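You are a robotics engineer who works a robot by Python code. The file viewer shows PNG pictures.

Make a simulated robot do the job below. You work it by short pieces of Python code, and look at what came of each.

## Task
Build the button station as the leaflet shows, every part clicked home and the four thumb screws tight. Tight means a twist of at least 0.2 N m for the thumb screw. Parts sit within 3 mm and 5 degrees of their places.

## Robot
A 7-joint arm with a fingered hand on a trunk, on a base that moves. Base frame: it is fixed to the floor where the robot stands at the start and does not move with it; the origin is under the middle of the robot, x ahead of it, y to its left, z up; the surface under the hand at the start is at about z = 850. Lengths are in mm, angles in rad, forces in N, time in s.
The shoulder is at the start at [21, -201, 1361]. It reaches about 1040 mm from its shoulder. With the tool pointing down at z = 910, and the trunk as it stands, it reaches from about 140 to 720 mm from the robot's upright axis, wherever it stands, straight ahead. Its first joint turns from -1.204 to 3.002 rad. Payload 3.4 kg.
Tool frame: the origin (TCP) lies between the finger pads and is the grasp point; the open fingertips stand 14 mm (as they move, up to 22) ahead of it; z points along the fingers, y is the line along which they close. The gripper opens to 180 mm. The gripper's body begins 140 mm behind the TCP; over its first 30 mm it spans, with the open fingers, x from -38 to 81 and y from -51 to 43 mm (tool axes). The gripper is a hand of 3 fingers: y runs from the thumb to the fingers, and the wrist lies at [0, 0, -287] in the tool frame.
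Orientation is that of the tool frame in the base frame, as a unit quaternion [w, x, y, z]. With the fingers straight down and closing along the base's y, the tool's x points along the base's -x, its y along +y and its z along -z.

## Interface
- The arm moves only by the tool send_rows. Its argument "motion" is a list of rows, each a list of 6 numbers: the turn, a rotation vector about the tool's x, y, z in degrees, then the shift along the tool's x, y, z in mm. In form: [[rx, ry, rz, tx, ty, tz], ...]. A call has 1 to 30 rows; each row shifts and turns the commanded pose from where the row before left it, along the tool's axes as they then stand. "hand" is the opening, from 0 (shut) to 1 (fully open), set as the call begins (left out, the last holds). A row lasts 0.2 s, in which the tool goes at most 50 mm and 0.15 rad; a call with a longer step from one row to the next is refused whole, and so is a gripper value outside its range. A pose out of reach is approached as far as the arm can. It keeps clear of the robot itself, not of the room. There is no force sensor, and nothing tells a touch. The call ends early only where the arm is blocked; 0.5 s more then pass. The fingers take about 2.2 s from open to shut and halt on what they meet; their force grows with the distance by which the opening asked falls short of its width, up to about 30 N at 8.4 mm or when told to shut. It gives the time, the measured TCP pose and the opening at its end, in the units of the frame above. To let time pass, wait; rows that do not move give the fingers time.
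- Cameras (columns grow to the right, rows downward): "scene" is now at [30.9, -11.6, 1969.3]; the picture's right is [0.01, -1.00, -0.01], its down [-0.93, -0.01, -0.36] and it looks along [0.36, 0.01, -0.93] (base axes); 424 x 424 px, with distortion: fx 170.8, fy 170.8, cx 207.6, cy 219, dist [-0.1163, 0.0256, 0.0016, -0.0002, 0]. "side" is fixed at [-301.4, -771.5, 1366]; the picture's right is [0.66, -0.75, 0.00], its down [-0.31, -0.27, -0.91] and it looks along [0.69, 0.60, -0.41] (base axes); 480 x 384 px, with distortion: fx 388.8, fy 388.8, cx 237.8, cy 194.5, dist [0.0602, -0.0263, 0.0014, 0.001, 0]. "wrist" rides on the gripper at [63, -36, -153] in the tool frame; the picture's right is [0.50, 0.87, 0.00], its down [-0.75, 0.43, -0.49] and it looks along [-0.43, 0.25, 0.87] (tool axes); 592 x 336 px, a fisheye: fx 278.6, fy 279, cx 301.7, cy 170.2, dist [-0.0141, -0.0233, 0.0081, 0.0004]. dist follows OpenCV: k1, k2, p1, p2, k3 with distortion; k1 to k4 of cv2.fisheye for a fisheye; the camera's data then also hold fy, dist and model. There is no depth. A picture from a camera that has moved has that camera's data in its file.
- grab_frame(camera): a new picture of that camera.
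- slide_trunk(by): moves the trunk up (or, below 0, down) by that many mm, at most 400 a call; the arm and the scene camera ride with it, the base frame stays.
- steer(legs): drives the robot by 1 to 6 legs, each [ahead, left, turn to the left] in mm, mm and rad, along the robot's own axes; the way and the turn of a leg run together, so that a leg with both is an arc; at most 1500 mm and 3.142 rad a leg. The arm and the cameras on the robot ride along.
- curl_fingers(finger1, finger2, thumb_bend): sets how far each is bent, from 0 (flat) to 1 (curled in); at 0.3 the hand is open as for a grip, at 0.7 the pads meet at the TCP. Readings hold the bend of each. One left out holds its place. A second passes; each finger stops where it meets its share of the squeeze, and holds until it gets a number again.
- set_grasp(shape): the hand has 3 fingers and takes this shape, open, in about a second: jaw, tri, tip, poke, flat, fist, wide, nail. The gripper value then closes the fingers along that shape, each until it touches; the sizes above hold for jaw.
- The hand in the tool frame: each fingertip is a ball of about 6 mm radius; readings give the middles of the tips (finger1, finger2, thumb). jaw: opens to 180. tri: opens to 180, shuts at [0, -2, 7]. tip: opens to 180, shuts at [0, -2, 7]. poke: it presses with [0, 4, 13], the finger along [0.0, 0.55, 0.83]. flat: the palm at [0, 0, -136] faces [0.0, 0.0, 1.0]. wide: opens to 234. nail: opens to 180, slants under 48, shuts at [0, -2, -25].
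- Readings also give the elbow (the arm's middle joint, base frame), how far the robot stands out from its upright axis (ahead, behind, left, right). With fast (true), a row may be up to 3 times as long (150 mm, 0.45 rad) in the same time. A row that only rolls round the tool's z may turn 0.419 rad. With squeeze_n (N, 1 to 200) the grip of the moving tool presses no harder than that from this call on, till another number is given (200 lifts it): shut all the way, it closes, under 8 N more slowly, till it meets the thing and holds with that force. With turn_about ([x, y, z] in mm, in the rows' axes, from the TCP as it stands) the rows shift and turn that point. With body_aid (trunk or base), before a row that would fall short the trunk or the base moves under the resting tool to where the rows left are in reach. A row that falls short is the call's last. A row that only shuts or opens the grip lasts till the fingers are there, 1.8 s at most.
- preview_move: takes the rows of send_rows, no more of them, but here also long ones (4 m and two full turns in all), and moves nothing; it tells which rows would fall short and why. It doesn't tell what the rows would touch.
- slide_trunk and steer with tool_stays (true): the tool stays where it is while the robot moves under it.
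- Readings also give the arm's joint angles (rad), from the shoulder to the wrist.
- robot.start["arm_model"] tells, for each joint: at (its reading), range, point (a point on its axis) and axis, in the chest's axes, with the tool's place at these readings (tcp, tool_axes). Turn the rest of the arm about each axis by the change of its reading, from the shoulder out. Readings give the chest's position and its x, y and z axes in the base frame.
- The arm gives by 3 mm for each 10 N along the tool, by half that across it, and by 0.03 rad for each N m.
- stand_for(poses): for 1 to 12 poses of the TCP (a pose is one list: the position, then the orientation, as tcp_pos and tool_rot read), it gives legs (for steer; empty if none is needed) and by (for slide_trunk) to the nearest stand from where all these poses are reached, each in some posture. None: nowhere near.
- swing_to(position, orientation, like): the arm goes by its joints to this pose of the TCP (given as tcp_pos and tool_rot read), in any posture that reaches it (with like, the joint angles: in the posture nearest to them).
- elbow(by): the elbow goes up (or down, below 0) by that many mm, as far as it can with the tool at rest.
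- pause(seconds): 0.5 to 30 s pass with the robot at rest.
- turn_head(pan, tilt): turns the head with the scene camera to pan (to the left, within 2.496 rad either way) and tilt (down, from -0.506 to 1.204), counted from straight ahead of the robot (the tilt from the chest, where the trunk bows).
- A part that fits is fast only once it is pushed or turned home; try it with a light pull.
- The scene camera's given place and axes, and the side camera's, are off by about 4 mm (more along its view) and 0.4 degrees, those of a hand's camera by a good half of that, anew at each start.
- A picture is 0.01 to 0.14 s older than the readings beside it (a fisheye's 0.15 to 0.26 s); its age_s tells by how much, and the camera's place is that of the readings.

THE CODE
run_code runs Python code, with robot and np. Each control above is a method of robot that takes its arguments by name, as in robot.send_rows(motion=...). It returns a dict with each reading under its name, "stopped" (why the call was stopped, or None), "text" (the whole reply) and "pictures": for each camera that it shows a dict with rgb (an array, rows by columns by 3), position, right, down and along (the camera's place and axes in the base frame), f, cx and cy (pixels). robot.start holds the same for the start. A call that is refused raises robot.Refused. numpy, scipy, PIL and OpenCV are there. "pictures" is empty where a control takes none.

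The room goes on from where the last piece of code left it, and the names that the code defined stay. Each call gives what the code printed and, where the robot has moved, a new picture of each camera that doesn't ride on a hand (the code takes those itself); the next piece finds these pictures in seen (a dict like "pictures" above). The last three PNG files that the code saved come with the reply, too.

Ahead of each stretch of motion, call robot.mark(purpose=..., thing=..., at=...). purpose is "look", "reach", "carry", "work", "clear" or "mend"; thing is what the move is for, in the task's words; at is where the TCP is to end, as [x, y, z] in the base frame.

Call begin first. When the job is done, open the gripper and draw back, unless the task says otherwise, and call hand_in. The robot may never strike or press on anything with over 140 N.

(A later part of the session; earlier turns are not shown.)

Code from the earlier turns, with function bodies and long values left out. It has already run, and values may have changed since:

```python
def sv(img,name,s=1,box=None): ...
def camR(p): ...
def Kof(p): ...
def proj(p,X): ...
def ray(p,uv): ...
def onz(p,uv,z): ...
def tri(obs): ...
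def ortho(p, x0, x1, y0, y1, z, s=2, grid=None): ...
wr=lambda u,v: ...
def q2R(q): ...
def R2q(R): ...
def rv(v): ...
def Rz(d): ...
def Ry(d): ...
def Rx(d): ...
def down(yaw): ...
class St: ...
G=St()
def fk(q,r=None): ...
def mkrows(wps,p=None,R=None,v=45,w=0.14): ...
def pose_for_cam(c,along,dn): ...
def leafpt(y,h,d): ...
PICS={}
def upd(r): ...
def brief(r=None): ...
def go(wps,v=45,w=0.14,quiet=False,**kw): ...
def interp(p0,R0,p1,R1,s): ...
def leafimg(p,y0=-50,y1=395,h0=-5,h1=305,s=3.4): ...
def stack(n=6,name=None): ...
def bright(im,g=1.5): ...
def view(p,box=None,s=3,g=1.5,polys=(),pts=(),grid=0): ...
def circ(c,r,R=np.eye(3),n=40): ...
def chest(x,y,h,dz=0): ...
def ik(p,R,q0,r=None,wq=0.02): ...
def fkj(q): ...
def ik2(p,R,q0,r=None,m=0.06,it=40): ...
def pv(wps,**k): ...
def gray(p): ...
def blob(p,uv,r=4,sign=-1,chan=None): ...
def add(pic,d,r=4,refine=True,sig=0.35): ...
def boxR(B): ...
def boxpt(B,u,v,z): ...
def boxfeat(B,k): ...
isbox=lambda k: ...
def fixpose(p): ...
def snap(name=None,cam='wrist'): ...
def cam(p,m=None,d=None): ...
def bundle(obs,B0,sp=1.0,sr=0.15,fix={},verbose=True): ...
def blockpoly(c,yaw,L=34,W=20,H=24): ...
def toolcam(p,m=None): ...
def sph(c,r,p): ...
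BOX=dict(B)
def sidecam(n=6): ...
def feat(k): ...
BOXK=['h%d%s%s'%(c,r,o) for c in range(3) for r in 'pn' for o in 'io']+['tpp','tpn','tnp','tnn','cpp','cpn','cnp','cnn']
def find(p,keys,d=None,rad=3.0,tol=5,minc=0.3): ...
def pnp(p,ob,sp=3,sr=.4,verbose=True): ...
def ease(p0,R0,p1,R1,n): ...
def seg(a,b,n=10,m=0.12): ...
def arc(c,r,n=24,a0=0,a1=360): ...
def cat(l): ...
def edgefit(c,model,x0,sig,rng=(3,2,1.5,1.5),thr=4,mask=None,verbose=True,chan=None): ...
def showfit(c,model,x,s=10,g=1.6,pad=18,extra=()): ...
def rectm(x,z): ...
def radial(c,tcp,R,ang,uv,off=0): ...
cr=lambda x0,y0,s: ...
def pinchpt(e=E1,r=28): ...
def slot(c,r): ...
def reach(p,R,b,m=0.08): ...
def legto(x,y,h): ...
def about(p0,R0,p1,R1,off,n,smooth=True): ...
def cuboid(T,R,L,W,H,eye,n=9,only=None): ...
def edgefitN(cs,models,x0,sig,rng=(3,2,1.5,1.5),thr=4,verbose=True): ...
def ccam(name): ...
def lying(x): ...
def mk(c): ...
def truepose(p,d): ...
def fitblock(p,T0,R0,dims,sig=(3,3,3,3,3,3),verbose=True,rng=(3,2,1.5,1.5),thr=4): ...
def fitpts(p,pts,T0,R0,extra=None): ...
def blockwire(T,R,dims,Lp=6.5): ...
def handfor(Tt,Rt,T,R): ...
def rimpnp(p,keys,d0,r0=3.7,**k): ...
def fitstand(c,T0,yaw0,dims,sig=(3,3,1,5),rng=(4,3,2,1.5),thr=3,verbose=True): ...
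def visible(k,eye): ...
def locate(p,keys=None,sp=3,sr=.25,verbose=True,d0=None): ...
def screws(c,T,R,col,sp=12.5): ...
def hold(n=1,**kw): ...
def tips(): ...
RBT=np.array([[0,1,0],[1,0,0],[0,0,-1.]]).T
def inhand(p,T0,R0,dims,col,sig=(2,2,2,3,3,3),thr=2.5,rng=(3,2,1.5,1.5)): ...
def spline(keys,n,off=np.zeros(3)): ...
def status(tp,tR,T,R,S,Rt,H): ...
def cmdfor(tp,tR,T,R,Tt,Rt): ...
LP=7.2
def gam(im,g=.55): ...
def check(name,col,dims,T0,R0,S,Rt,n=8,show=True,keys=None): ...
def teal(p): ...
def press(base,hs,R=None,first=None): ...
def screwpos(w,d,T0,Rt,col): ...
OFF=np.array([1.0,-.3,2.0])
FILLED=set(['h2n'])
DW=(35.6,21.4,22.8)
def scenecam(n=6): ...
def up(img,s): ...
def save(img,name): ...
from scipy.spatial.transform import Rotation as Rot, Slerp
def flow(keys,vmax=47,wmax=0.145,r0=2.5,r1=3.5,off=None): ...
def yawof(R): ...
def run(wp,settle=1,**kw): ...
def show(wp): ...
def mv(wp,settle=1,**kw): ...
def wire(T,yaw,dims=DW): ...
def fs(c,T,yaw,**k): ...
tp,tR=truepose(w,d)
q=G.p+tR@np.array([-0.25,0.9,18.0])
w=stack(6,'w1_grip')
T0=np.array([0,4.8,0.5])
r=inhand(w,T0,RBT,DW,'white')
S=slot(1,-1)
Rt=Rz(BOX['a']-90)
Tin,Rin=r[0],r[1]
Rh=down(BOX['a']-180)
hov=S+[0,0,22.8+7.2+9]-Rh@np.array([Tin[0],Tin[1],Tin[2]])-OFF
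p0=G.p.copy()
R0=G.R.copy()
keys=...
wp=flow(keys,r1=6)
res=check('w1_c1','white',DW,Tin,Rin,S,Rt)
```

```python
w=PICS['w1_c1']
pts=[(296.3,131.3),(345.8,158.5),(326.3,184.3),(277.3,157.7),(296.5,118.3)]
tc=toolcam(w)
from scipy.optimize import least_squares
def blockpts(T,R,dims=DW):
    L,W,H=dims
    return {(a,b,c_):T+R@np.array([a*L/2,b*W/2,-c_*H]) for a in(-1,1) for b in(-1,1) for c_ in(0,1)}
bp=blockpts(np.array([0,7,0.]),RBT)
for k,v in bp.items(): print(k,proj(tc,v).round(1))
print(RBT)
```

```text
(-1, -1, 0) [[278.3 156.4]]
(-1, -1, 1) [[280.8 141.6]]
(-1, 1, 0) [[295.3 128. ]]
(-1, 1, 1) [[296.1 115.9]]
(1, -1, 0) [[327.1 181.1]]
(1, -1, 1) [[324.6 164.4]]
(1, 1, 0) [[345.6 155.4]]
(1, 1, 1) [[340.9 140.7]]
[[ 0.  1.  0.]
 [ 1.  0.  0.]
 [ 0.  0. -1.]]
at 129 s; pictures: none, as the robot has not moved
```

```python
def brass(c,T,R,sp=12.5,rad=7):
    """sub-pixel centres of the two brass screws"""
    img=c['rgb'].astype(float); out=[]
    for s in(-1,1):
        uv=proj(c,T+R@np.array([s*sp,0,0.9]))[0]
        for it in range(3):
            x0,y0=int(round(uv[0])),int(round(uv[1])); rr=rad if it==0 else 6
            yy,xx=np.mgrid[y0-rr:y0+rr+1,x0-rr:x0+rr+1]; P=img[yy,xx]
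            m=np.minimum(P[...,0],P[...,1]*1.35)-P[...,2]*1.15; m=m/(P.sum(-1)/3+25)
            m=np.clip((m-np.percentile(m,20))/(m.max()-np.percentile(m,20)+1e-6),0,1)
            m=np.clip((m-0.3)/0.4,0,1)*((xx-uv[0])**2+(yy-uv[1])**2<=(rr+.3)**2)
            uv=np.array([(m*xx).sum(),(m*yy).sum()])/m.sum()
        out.append(uv)
    return np.array(out)
sp_=brass(tc,np.array([-0.5,7,0.]),RBT); print(sp_)
def fitc(c,corn,sp_,T0,R0,dims=DW,sig=(3,3,2,5,5,5)):
    def f(x):
        T=T0+x[:3];R=R0@Rot.from_rotvec(x[3:],degrees=True).as_matrix();b=blockpts(T,R,dims)
        e=[(proj(c,b[k])[0]-np.array(v))/0.5 for k,v in corn.items()]
        if sp_ is not None: e+=[(proj(c,T+R@np.array([s*12.5,0,0.9]))[0]-u)/0.3 for s,u in zip((-1,1),sp_)]
        return np.r_[np.concatenate(e),x/np.array(sig)]
    s=least_squares(f,np.zeros(6)); x=s.x
    return T0+x[:3],R0@Rot.from_rotvec(x[3:],degrees=True).as_matrix(),x,s.fun
Tc,Rc,x,e=fitc(tc,{(-1,1,0):pts[0],(1,1,0):pts[1],(1,-1,0):pts[2],(-1,-1,0):pts[3],(-1,1,1):pts[4]},sp_,np.array([0,7,0.]),RBT)
print(Tc,x,e.round(1))
r=inhand(w,Tc,Rc,DW,'white',rng=(1.2,1,1))
save(view(tc,(260,100,365,200),s=9,g=1.3,polys=blockwire(r[0],r[1],DW)),'a.png')
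```

```text
[[294.67 150.3 ]
 [329.23 168.88]]
[-1.24  7.75 -1.35] [-1.24  0.75 -1.35  0.23  0.84 -1.53] [-0.2 -0.7 -0.3  1.2  0.1 -0.3  1.8  2.2 -0.1 -0.5 -0.3 -1.  -0.5 -0.1 -0.4  0.3 -0.7  0.   0.2 -0.3]
fit [-0.08  0.22  0.08  0.04  1.35 -0.12] sd [0.18 0.12 0.44 0.42 0.47 0.38] n 43 med|e| 0.14
screws: scale 0.9905 T [-0.93  7.64 -2.71] yaw -0.06
T [-1.32  7.97 -1.27] rot [ 0.28  2.19 -1.65] pins mid [-1.16  6.86 28.01]
at 129 s; pictures: a.png
```

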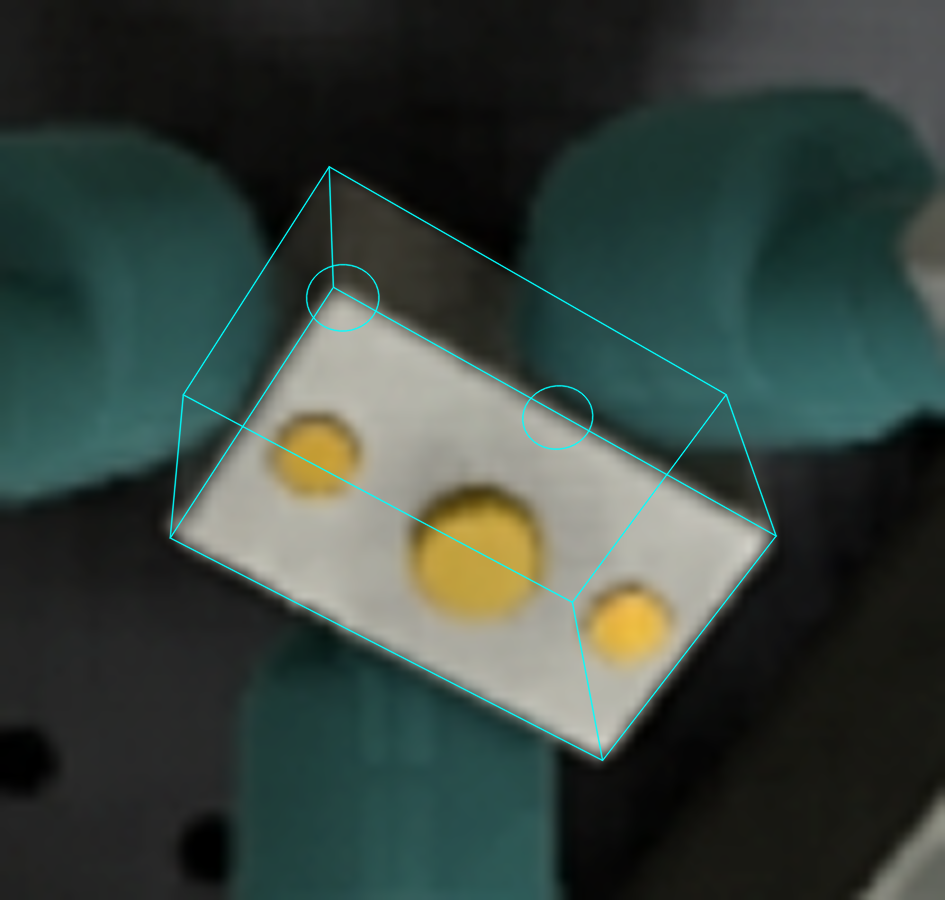

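```python
def measure(name,col,T,R,S,Rt,dims=DW,keys=None,w=None,show=True,rng=(1.5,1.2,1)):
    if w is None: w=stack(8,name)
    d=locate(w,keys=keys or BOXK); tp,tR=truepose(w,d); tc=toolcam(w)
    # start from the screws
    sp=brass(tc,T,R)
    cur=np.array([proj(tc,T+R@np.array([s*12.5,0,0.9]))[0] for s in(-1,1)])
    if np.abs(sp-cur).max()>1.0:
        T,R,x,e=fitc(tc,{},sp,T,R,dims,sig=(2,2,0.4,0.5,0.5,3)); print('screws shift',x.round(1))
    r=inhand(w,T,R,dims,col,rng=rng); T,R=r[0],r[1]
    print('pic-cmd',(tp-G.p).round(2)); status(tp,tR,T,R,S,Rt,dims[2])
    if show: save(view(tc,(245,90,375,205),s=7,g=1.3,polys=blockwire(T,R,dims)),'a.png')
    return tp,tR,T,R
Tin=(r[0]+Tc)/2; Rin=Rc@Rot.from_rotvec(0.5*Rot.from_matrix(Rc.T@r[1]).as_rotvec()).as_matrix()
d=locate(w,keys=BOXK); tp,tR=truepose(w,d); status(tp,tR,Tin,Rin,S,Rt,DW[2])
cp,cR=cmdfor(tp,tR,Tin,Rin,S+[0,0,DW[2]+LP+2],Rt); print(cp,yawof(cR),cR.round(3))
mid=cp+[0,0,6]
mv([(mid,cR),(cp+[0,0,2.5],cR),(cp,cR)])
tp,tR,Tin,Rin=measure('w1_c2','white',Tin,Rin,S,Rt)
```

```text
loc d [ 0.64 -0.52  3.19  0.19 -0.13 -0.24] sd [0.12 0.13 0.2  0.16 0.12 0.05] n 8 med 0.23 []
pins - holes [-0.27 -1.81 10.76] tilt [ 1.45 -0.22 -1.96] top above floor 40.75
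[402.92  72.16 889.47] -173.98763673281462 [[ 0.99  0.1  -0.  ]
 [ 0.1  -0.99 -0.03]
 [-0.01  0.03 -1.  ]]
t 130.1 stop None tcp [403.   72.3 888.2] err [ 0.08  0.14 -1.27] rot err deg [ 0.18  0.08 -0.62] w 26.1 q [ 0.69  1.51 -1.28  2.33  1.1  -1.22  2.62]
loc d [-0.1  -0.07  2.55  0.23 -0.21 -0.26] sd [0.11 0.11 0.17 0.15 0.11 0.05] n 8 med 0.2 []
fit [-0.18  0.02  0.22 -0.21  0.29 -0.18] sd [0.16 0.12 0.42 0.39 0.42 0.4 ] n 40 med|e| 0.12
screws: scale 0.9884 T [-0.86  7.56 -2.84] yaw -0.0
T [-1.46  7.88 -1.09] rot [ 0.04  1.81 -1.76] pins mid [-1.42  6.96 28.2 ]
pic-cmd [ 0.03 -0.62  2.94]
pins - holes [-0.45  0.63  1.84] tilt [ 0.66  0.27 -0.7 ] top above floor 31.84
at 130 s; pictures: scene, side, a.png
```

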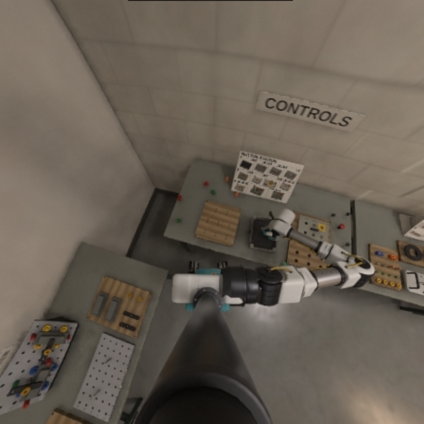

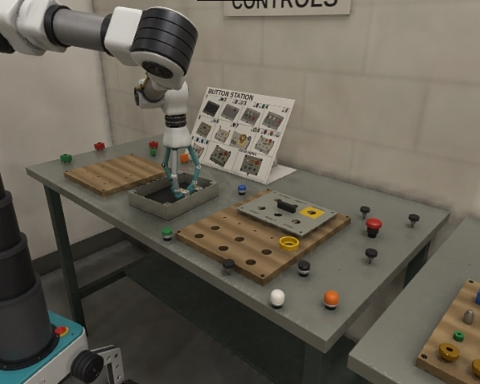

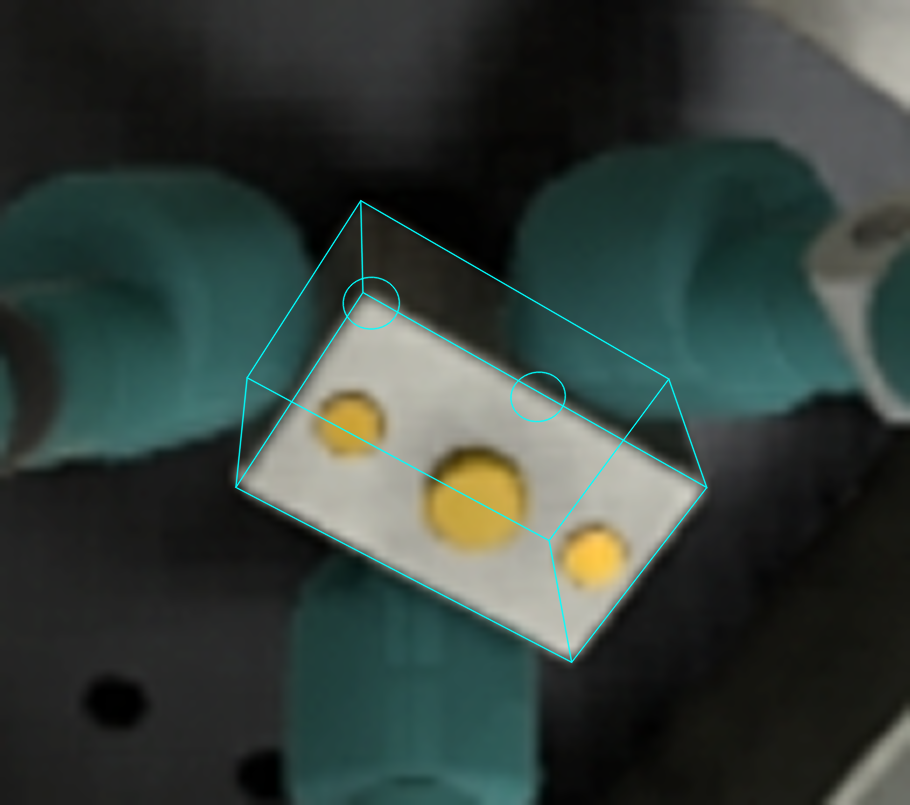

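```python
cp,cR=cmdfor(tp,tR,Tin,Rin,S+[0,0,DW[2]+LP-4.5],Rt)
mv([(cp+[0,0,4.3],cR),(cp+[0,0,2],cR),(cp,cR)])
print(tips())
tp,tR,Tin,Rin=measure('w1_c3','white',Tin,Rin,S,Rt)
```

```text
t 131.0 stop None tcp [401.7  72.8 885.6] err [-1.44  0.93  2.56] rot err deg [ 0.06  0.09 -0.28] w 26.6 q [ 0.68  1.5  -1.28  2.33  1.07 -1.23  2.62]
t 131.0 w 26.6 tips [[15.2, 9.4, 6.3], [-15.8, 10.1, 6.1], [0.3, -15.5, 5.8]]
None
loc d [ 0.07 -1.12  3.14  0.17 -0.03 -0.21] sd [0.1  0.09 0.14 0.12 0.1  0.05] n 9 med 0.27 []
fit [-0.    0.03 -0.28 -0.52 -0.32 -0.71] sd [0.16 0.13 0.42 0.39 0.41 0.32] n 41 med|e| 0.14
screws: scale 0.9857 T [-0.74  7.4  -3.54] yaw -0.1
T [-1.46  7.91 -1.37] rot [-0.5   1.5  -2.46] pins mid [-1.7   7.14 27.92]
pic-cmd [-0.29 -0.23  5.39]
pins - holes [-0.61  0.02 -1.72] tilt [-0.68  0.64 -0.37] top above floor 28.28
at 131 s; pictures: scene, side, a.png
```

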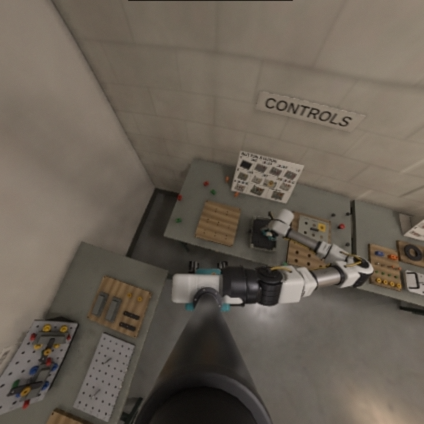

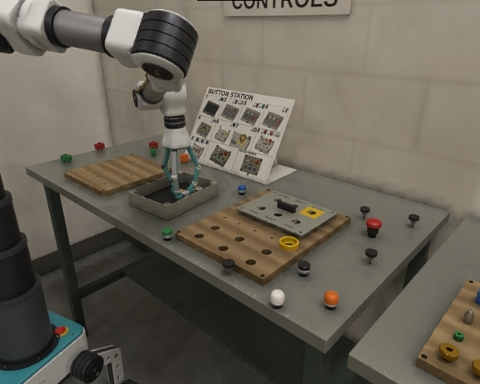

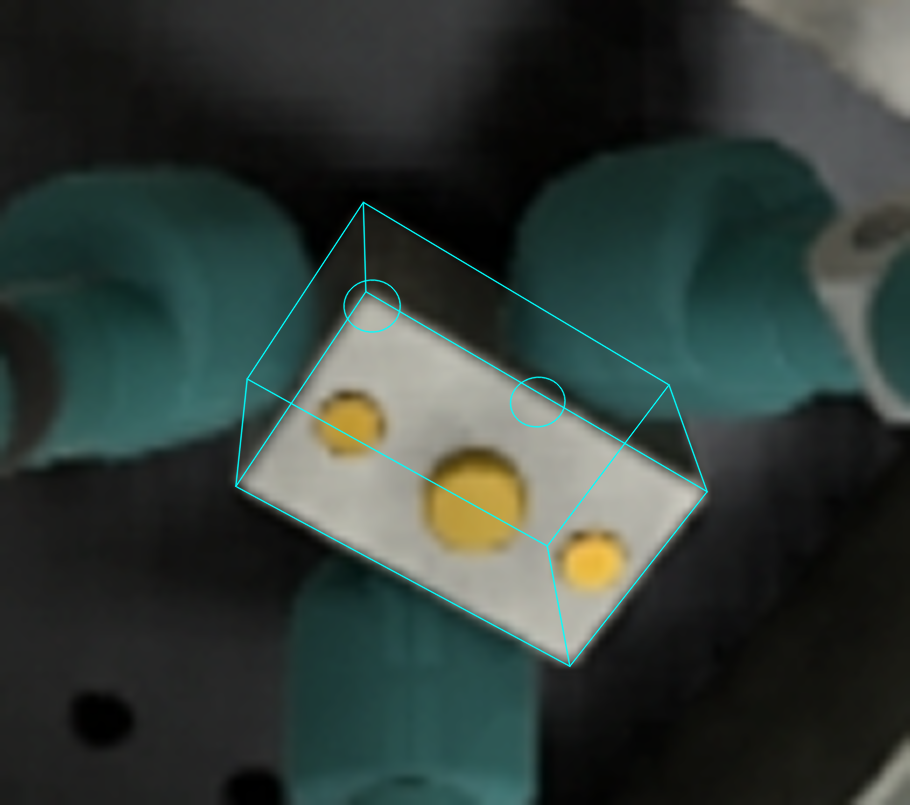

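```python
robot.mark(purpose='work',thing='second white block',at=list(map(float,G.p-[0,0,5])))
q=G.p.copy()
mv([(q-[0,0,2.5],G.R),(q-[0,0,5],G.R)])
print(tips())
tp,tR,Tin,Rin=measure('w1_c4','white',Tin,Rin,S,Rt)
```

```text
t 131.8 stop None tcp [403.7  72.3 882.7] err [0.56 0.43 4.66] rot err deg [-0.05 -0.03 -0.16] w 27.1 q [ 0.68  1.49 -1.28  2.32  1.06 -1.23  2.62]
t 131.8 w 27.1 tips [[15.2, 9.4, 6.3], [-15.2, 8.6, 5.6], [0.3, -15.5, 5.8]]
None
loc d [ 0.42  0.3   2.74  0.33 -0.2  -0.24] sd [0.09 0.09 0.15 0.15 0.1  0.05] n 8 med 0.2 []
fit [ 0.2  -0.13 -1.03 -1.78 -1.11 -0.9 ] sd [0.18 0.15 0.46 0.37 0.46 0.27] n 46 med|e| 0.16
screws: scale 0.9776 T [-0.03  6.66 -5.78] yaw 0.49
T [-1.26  7.77 -2.4 ] rot [-2.31  0.42 -3.33] pins mid [-2.43  7.53 26.87]
pic-cmd [0.15 0.36 7.31]
pins - holes [-0.74  0.17 -3.74] tilt [-1.92  2.07 -1.2 ] top above floor 26.23
at 132 s; pictures: scene, side, a.png
```

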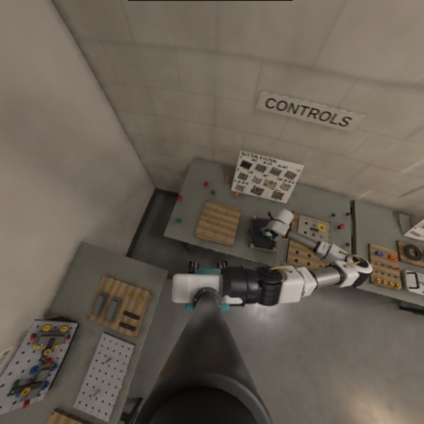

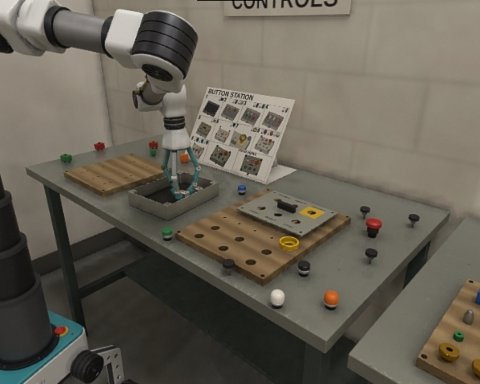

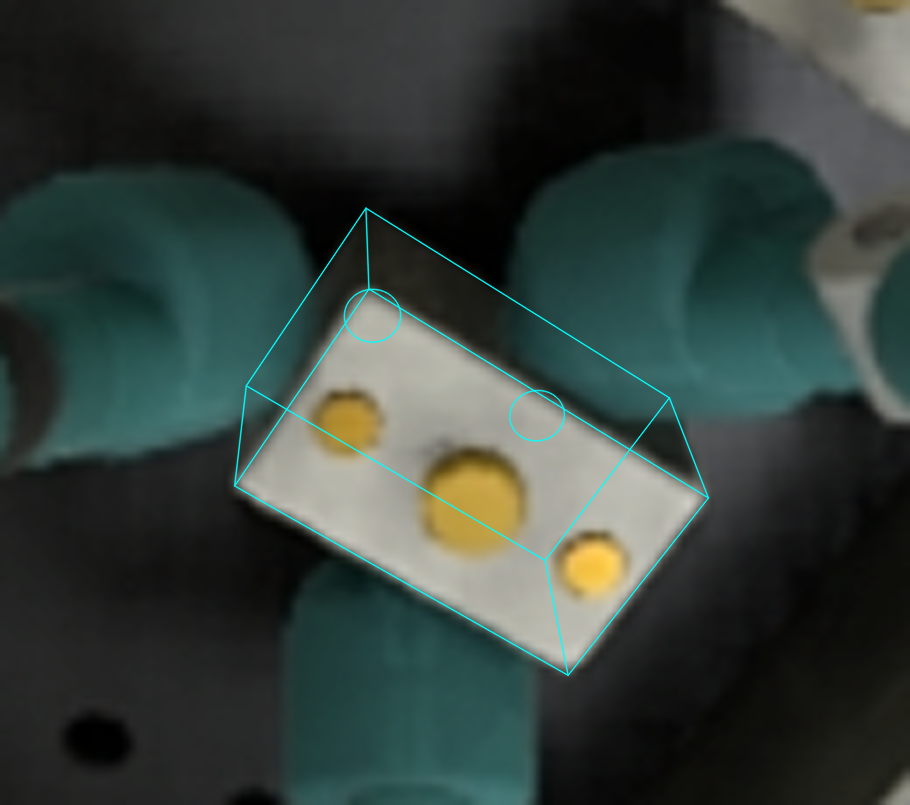

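```python
hold(1,hand=33/180)
Rh=down(BOX['a']-180)
top=np.array([S[0]-0.2,S[1]+0.4,BOX['zf']+55])
mv(flow([(G.p,G.R),(G.p+[0,0,22],G.R),(top,Rh)],vmax=20,r0=1,r1=1.5))
w=stack(8,'w1_rel'); d=locate(w,keys=BOXK); tp,tR=truepose(w,d); print(tp-G.p)
print(screwpos(w,d,S+[0,0,26],Rt,'white'))
save(view(cam(w,None,d),(200,40,420,230),s=4,g=1.3,polys=blockwire(S+[0,0,26],Rt,DW)+blockwire(slot(2,-1)+[0,0,22.8],Rt,DW)),'a.png')
```

```text
t 134.1 stop None tcp [402.8  63.6 916.5] err [ 0.49 -0.1  -0.31] rot err deg [ 0.23  0.01 -0.04] w 33.2 q [ 0.71  1.58 -1.23  2.36  1.18 -1.2   2.6 ]
loc d [ 1.15 -0.24  1.09  0.27 -0.12 -0.18] sd [0.19 0.25 0.22 0.23 0.15 0.06] n 8 med 0.13 []
[ 0.8  -0.12  1.58]
by size [1.88 2.38 3.28]  by bearing [-0.53  0.83 -4.11]  yaw -1.16
[404.4   65.67 891.1 ]
at 134 s; pictures: scene, side, a.png
```

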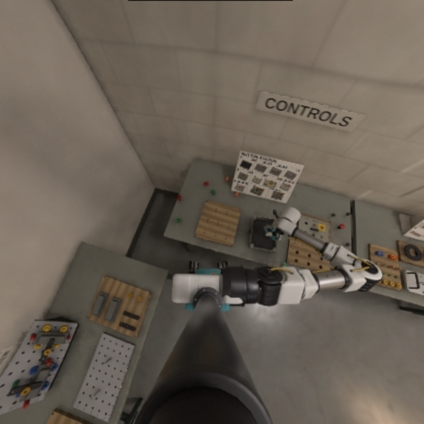

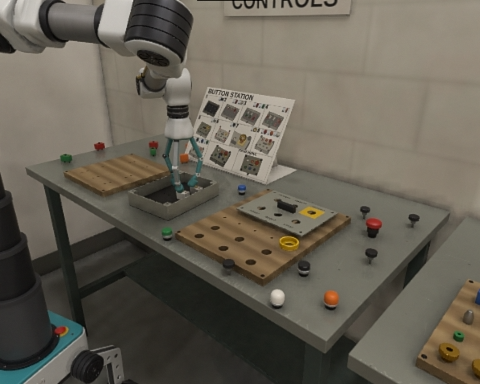

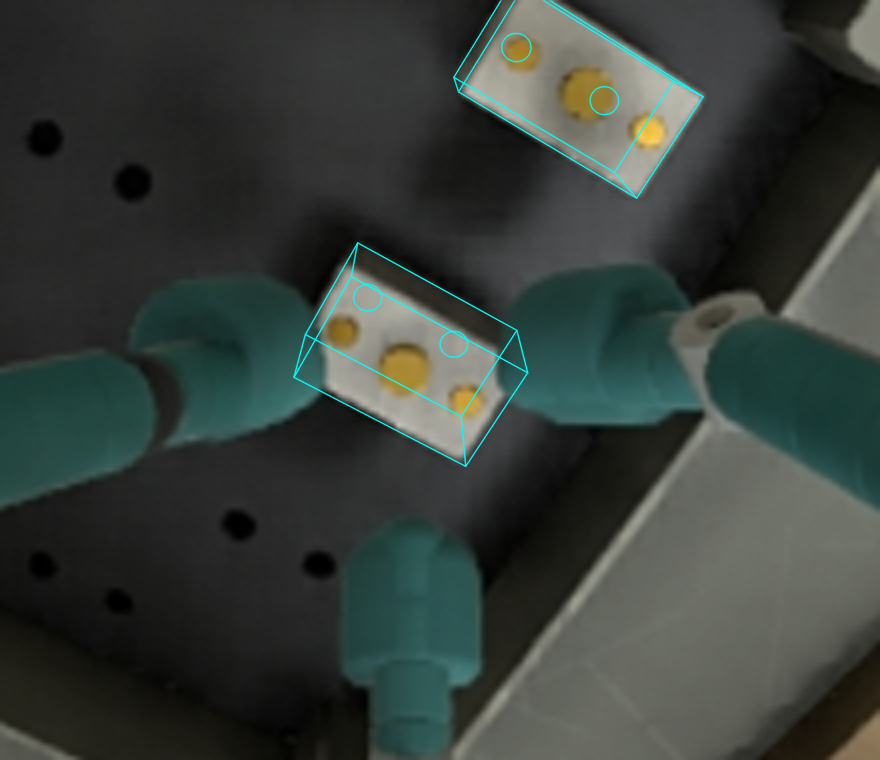

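```python
c=cam(w,None,d)
def fitinhole(c,S,Rt,h0=27,dims=DW,col='white'):
    """block whose pins are at the holes: unknown height, lean about both axes"""
    def pose(x):
        R=Rt@Rot.from_rotvec([x[1],x[2],0],degrees=True).as_matrix()
        return S+R@np.array([0,0,x[0]]),R
    T,R=pose([h0,0,0]); sp=brass(c,T,R,rad=6)
    def f(x):
        T,R=pose(x); return np.r_[np.concatenate([(proj(c,T+R@np.array([s*12.5,0,0.9]))[0]-u)/0.2 for s,u in zip((-1,1),sp)]),(x[0]-h0)/4,x[1]/8,x[2]/4]
    s=least_squares(f,[h0,0,0]); T,R=pose(s.x); print('h, lean',s.x.round(1),'top-S',(T-S).round(1),'res',s.fun.round(1))
    return T,R
T,R=fitinhole(c,S,Rt); T2,R2=fitinhole(c,slot(2,-1),Rt,23)
save(view(c,(265,85,345,165),s=10,g=1.5,polys=blockwire(T,R,DW)),'a.png')
```

```text
h, lean [26.9 -2.8 -3.9] top-S [ 1.2  1.9 26.8] res [ 0.2 -0.  -0.1  0.1 -0.  -0.3 -1. ]
h, lean [23.1 -0.6  0.7] top-S [ 0.2 -0.3 23. ] res [-0.   0.   0.  -0.   0.  -0.1  0.2]
at 134 s; pictures: a.png
```

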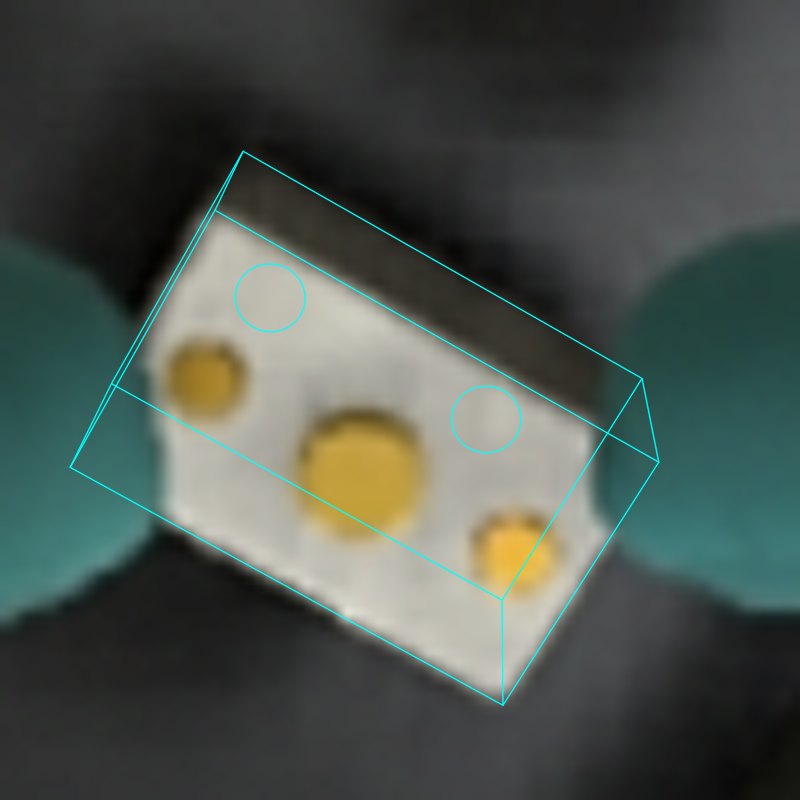

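```python
zf=BOX['zf']
def at(h,xy=None,R=None):
    xy=G.p[:2] if xy is None else xy
    return (np.array([xy[0],xy[1],zf+h]),G.R.copy() if R is None else R)
robot.mark(purpose='work',thing='second white block',at=[float(S[0]),float(S[1]),zf+39])
xy=G.p[:2]+[0,0.4]
mv([at(55)]+[at(h,xy) for h in (48,43,39,35,31,27,24)],hand=0,squeeze_n=20)
print(tips())
w=stack(8,'w1_press'); d=locate(w,keys=BOXK); tp,tR=truepose(w,d); print(tp-G.p,tp[2]-zf)
save(view(cam(w,None,d),(200,40,420,230),s=4,g=1.3,polys=blockwire(S+[0,0,22.8],Rt,DW)+blockwire(slot(2,-1)+[0,0,22.8],Rt,DW)),'a.png')
```

```text
t 136.9 stop None tcp [401.6  65.  899.2] err [-0.71  0.9  13.39] rot err deg [ 0.13 -0.57 -0.15] w 0.3 q [ 0.68  1.55 -1.25  2.33  1.13 -1.17  2.61]
t 136.9 w 0.3 tips [[5.4, 5.9, 7.8], [-4.4, 6.2, 8.7], [0.2, 0.2, 4.5]]
None
loc d [-0.51 -2.33  1.35  0.14 -0.2  -0.14] sd [0.13 0.1  0.17 0.13 0.14 0.05] n 9 med 0.2 []
[-0.13  0.11 14.77] 38.76798326881328
at 137 s; pictures: scene, side, a.png
```

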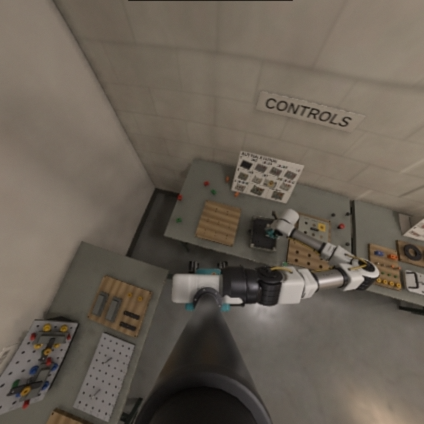

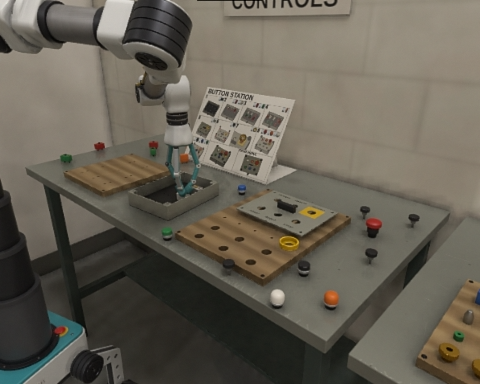

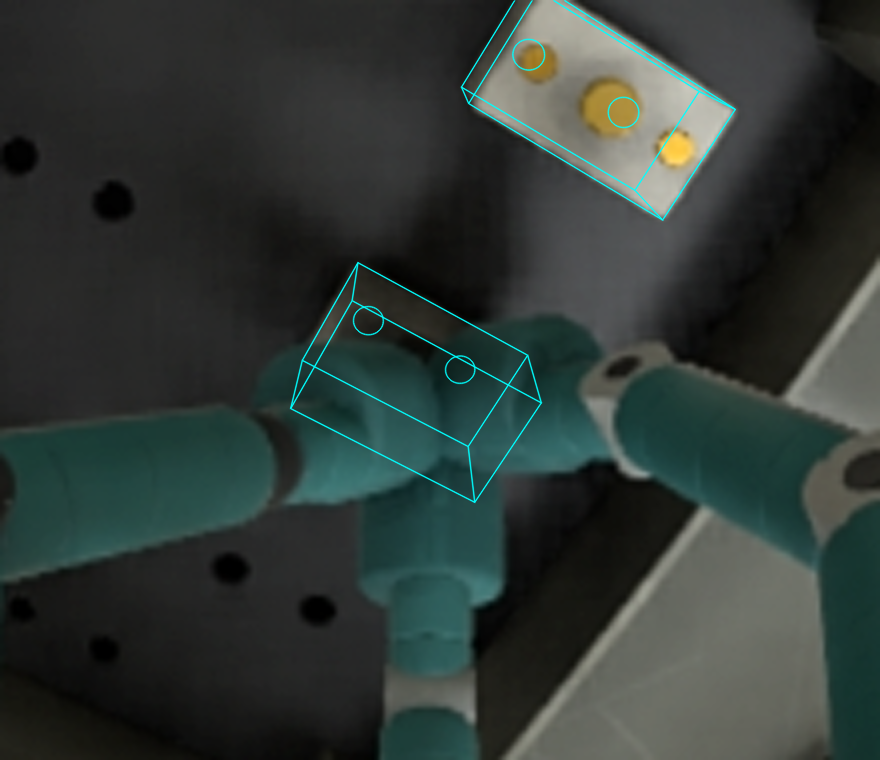

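```python
gxy=(S-4.8*Rh[:,1])[:2]-[0.2,-0.3]
mv([at(32),at(40),at(44)],settle=0)
mv([at(44),at(40,gxy),at(32,gxy),at(25,gxy),at(21.5,gxy)],hand=33/180,squeeze_n=7)
w=stack(8,'w1_seat'); d=locate(w,keys=BOXK); tp,tR=truepose(w,d); print(tp-G.p,tp[2]-zf)
c=cam(w,None,d); T,R=fitinhole(c,S,Rt,23); print(tR.T@(T-tp)); screwpos(w,d,S+[0,0,22.5],Rt,'white')
save(view(c,(200,40,420,230),s=4,g=1.3,polys=blockwire(S+[0,0,22.8],Rt,DW)+blockwire(slot(2,-1)+[0,0,22.8],Rt,DW)),'a.png')
```

```text
t 138.1 stop None tcp [402.8  64.1 904.9] err [ 0.49  0.   -0.91] rot err deg [ 0.11  0.   -0.15] w 0.3 q [ 0.69  1.56 -1.24  2.34  1.15 -1.19  2.61]
t 140.1 stop None tcp [401.1  69.3 883.5] err [-0.88  0.91  0.19] rot err deg [ 0.11  0.   -0.15] w 33.3 q [ 0.66  1.53 -1.26  2.32  1.1  -1.16  2.62]
loc d [ 0.63 -1.92  4.66  0.14 -0.2  -0.34] sd [0.1  0.09 0.17 0.14 0.11 0.05] n 8 med 0.18 []
[-0.37 -1.08  5.47] 26.968203152326055
h, lean [22.5  0.6 -0.6] top-S [-0.2  0.2 22.5] res [ 0.3 -0.2 -0.2  0.2 -0.1  0.1 -0.1]
[0.42 3.85 4.4 ]
by size [-0.03  0.38  1.1 ]  by bearing [-0.19  0.26  0.67]  yaw -0.08
at 140 s; pictures: scene, side, a.png
```

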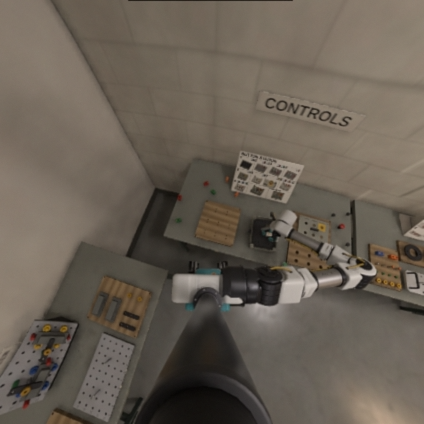

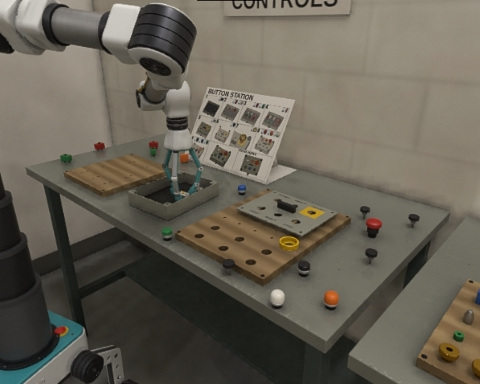

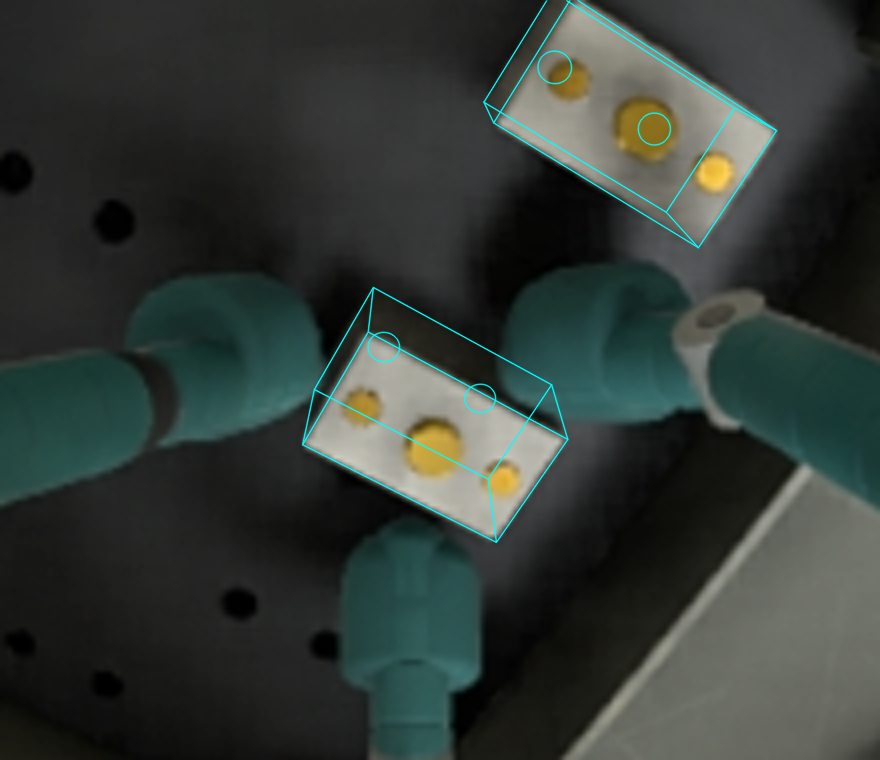

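```python
hold(1,hand=19/180,squeeze_n=7); print(tips())
q=G.p.copy()
def seatcheck(name,S,Rt,keys=None):
    w=stack(8,name); d=locate(w,keys=keys or BOXK,verbose=False); tp,tR=truepose(w,d); c=cam(w,None,d)
    print('pic-cmd',(tp-G.p).round(1),'tcp above floor',round(tp[2]-zf,1)); T,R=fitinhole(c,S,Rt,23); return c,T,R,tp,tR
seatcheck('t0',S,Rt)
mv([(q+[0,0,2],G.R),(q+[0,0,4.5],G.R)],settle=2); print(tips())
c,T,R,tp,tR=seatcheck('t1',S,Rt)
save(view(c,(200,40,420,230),s=4,g=1.3,polys=blockwire(S+[0,0,22.8],Rt,DW)+blockwire(slot(2,-1)+[0,0,22.8],Rt,DW)),'a.png')
```

```text
t 141.2 w 27.4 tips [[17.4, 9.2, 7.1], [-15.4, 7.8, 5.9], [0.6, -18.6, 6.7]]
None
pic-cmd [-0.  -0.2  1.9] tcp above floor 23.4
h, lean [22.3  0.8 -0.3] top-S [-0.3  0.1 22.3] res [ 0.2 -0.1 -0.1  0.2 -0.2  0.1 -0.1]
t 142.1 stop None tcp [401.8  69.3 886.8] err [-0.18  0.91 -1.01] rot err deg [ 0.11  0.12 -0.15] w 26.9 q [ 0.66  1.53 -1.26  2.32  1.11 -1.17  2.62]
t 142.1 w 26.9 tips [[16.0, 7.5, 7.3], [-13.9, 7.2, 5.7], [0.6, -18.6, 6.7]]
None
pic-cmd [-0.  -0.  -0.5] tcp above floor 25.5
h, lean [22.1  0.9 -0.3] top-S [-0.4  0.1 22.1] res [ 0.6 -0.3 -0.4  0.4 -0.2  0.1 -0.1]
at 142 s; pictures: scene, side, a.png
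```

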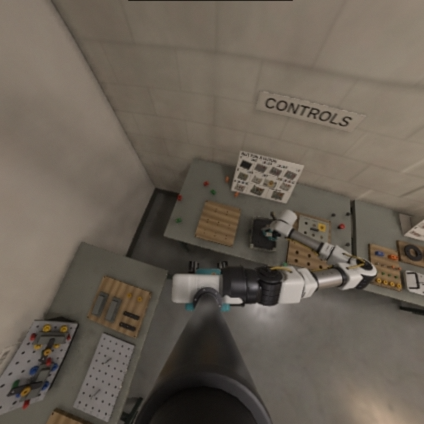

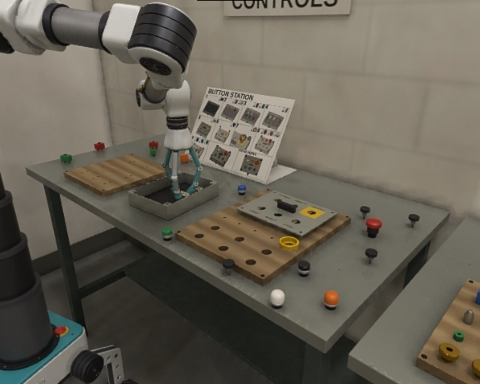

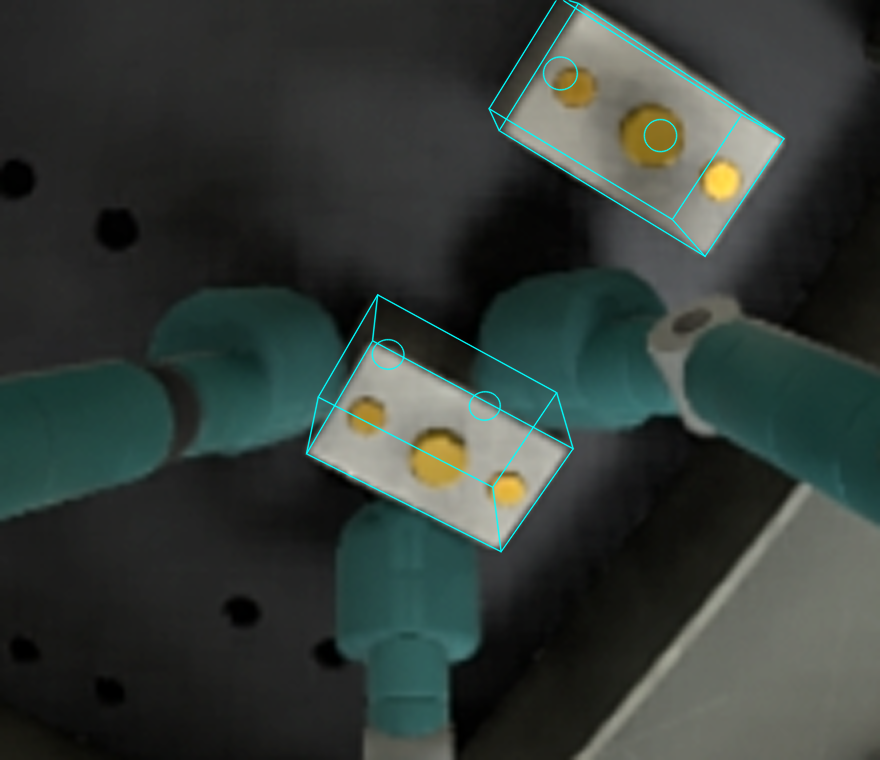

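```python
mv([(q+[0,0,6.5],G.R),(q+[0,0,8.5],G.R)],settle=2); print(tips())
c,T,R,tp,tR=seatcheck('t2',S,Rt)
save(view(c,(200,40,420,230),s=4,g=1.3,polys=blockwire(S+[0,0,22.8],Rt,DW)+blockwire(slot(2,-1)+[0,0,22.8],Rt,DW)),'a.png')
```

```text
t 143.5 stop None tcp [402.1  70.  894.8] err [0.12 1.61 2.99] rot err deg [ 0.11  0.   -0.15] w 24.5 q [ 0.67  1.54 -1.25  2.33  1.12 -1.18  2.62]
t 143.5 w 24.5 tips [[14.7, 6.6, 6.3], [-12.9, 6.0, 6.2], [-0.1, -13.9, 4.6]]
None
pic-cmd [0.4 0.6 1.7] tcp above floor 31.7
h, lean [23.   0.7  1.7] top-S [-0.2 -0.7 22.9] res [-0.1 -0.   0.   0.  -0.   0.1  0.4]
at 144 s; pictures: scene, side, a.png
```

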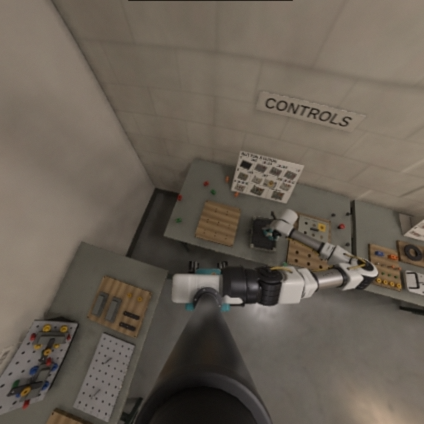

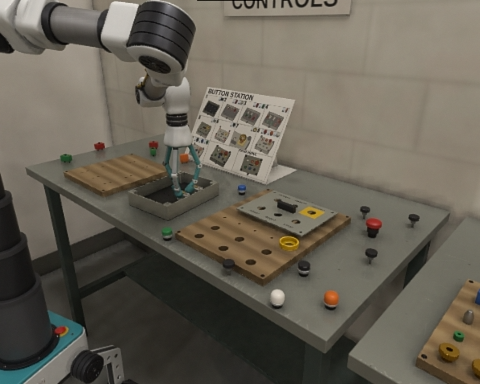

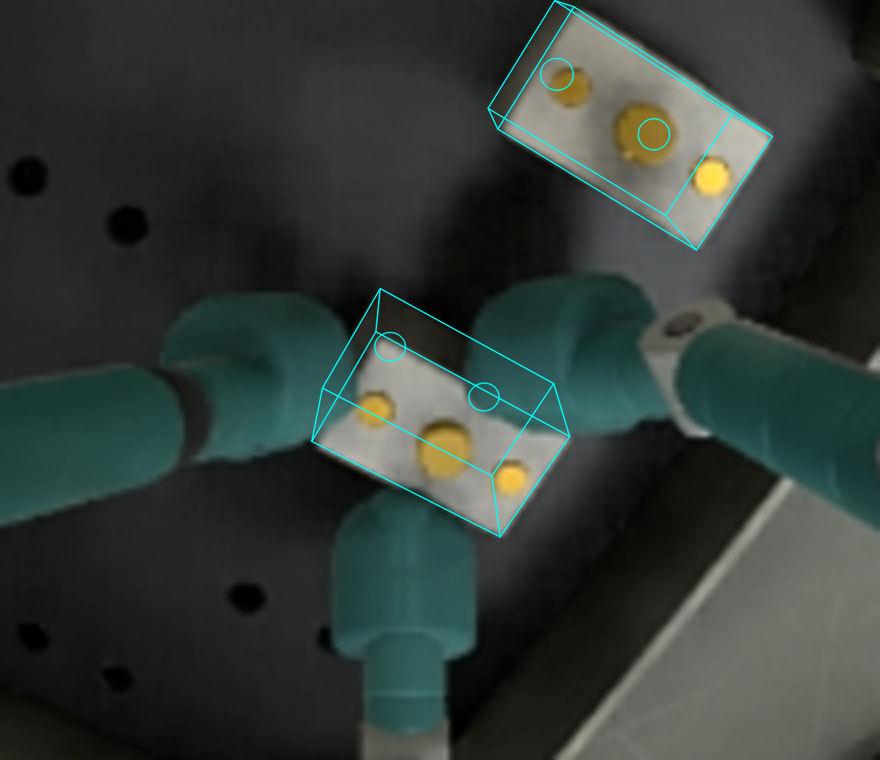

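```python
FILLED.add('h1n')
S1=slot(2,-1); g1=(S1-4.8*Rh[:,1])[:2]-[0.0,-0.2]
robot.mark(purpose='work',thing='first white block',at=[float(g1[0]),float(g1[1]),zf+21])
mv(flow([(G.p,G.R),at(45,G.p[:2]+[6,0.4]),at(45,g1-[6,0.4]),at(33,g1),at(21,g1)],vmax=25,r0=1,r1=2),hand=33/180,settle=0)
hold(1,hand=19/180,squeeze_n=7); print(tips())
seatcheck('t3',S1,Rt)
q=G.p.copy()
mv([(q+[0,0,2.5],G.R),(q+[0,0,5.5],G.R),(q+[0,0,8.5],G.R)],settle=2); print(tips())
c,T,R,tp,tR=seatcheck('t4',S1,Rt); fitinhole(c,S,Rt,23)
save(view(c,(200,60,420,260),s=4,g=1.3,polys=blockwire(S+[0,0,22.8],Rt,DW)+blockwire(slot(2,-1)+[0,0,22.8],Rt,DW)),'a.png')
```

```text
t 145.3 stop None tcp [459.4  73.4 880.9] err [-0.47  1.03 -1.91] rot err deg [ 0.11  0.12 -0.15] w 33.0 q [ 0.7   1.41 -1.2   2.16  1.18 -1.25  2.53]
t 146.4 w 24.1 tips [[17.3, 9.2, 7.2], [-14.0, 7.9, 6.7], [-0.1, -16.7, 7.5]]
None
pic-cmd [-0.3  0.6  1. ] tcp above floor 22.0
h, lean [23.5 -0.5  0.3] top-S [ 0.2 -0.1 23.5] res [ 0.1 -0.1 -0.1  0.1  0.1 -0.1  0.1]
t 147.5 stop None tcp [459.4  73.2 888. ] err [-0.47  0.83 -3.31] rot err deg [ 0.11  0.23 -0.15] w 24.1 q [ 0.71  1.42 -1.19  2.17  1.19 -1.26  2.53]
t 147.5 w 24.1 tips [[15.8, 8.5, 7.2], [-13.6, 7.5, 6.4], [-0.7, -16.4, 5.9]]
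None
pic-cmd [-0.   0.1 -2.2] tcp above floor 27.3
h, lean [24.5 -0.3  2.5] top-S [ 0.2 -1.  24.5] res [-0.3  0.1  0.2 -0.2  0.4 -0.   0.6]
h, lean [23.4  1.3  1.4] top-S [-0.5 -0.6 23.4] res [ 0.4 -0.2 -0.3  0.2  0.1  0.2  0.4]
at 148 s; pictures: scene, side, a.png
```

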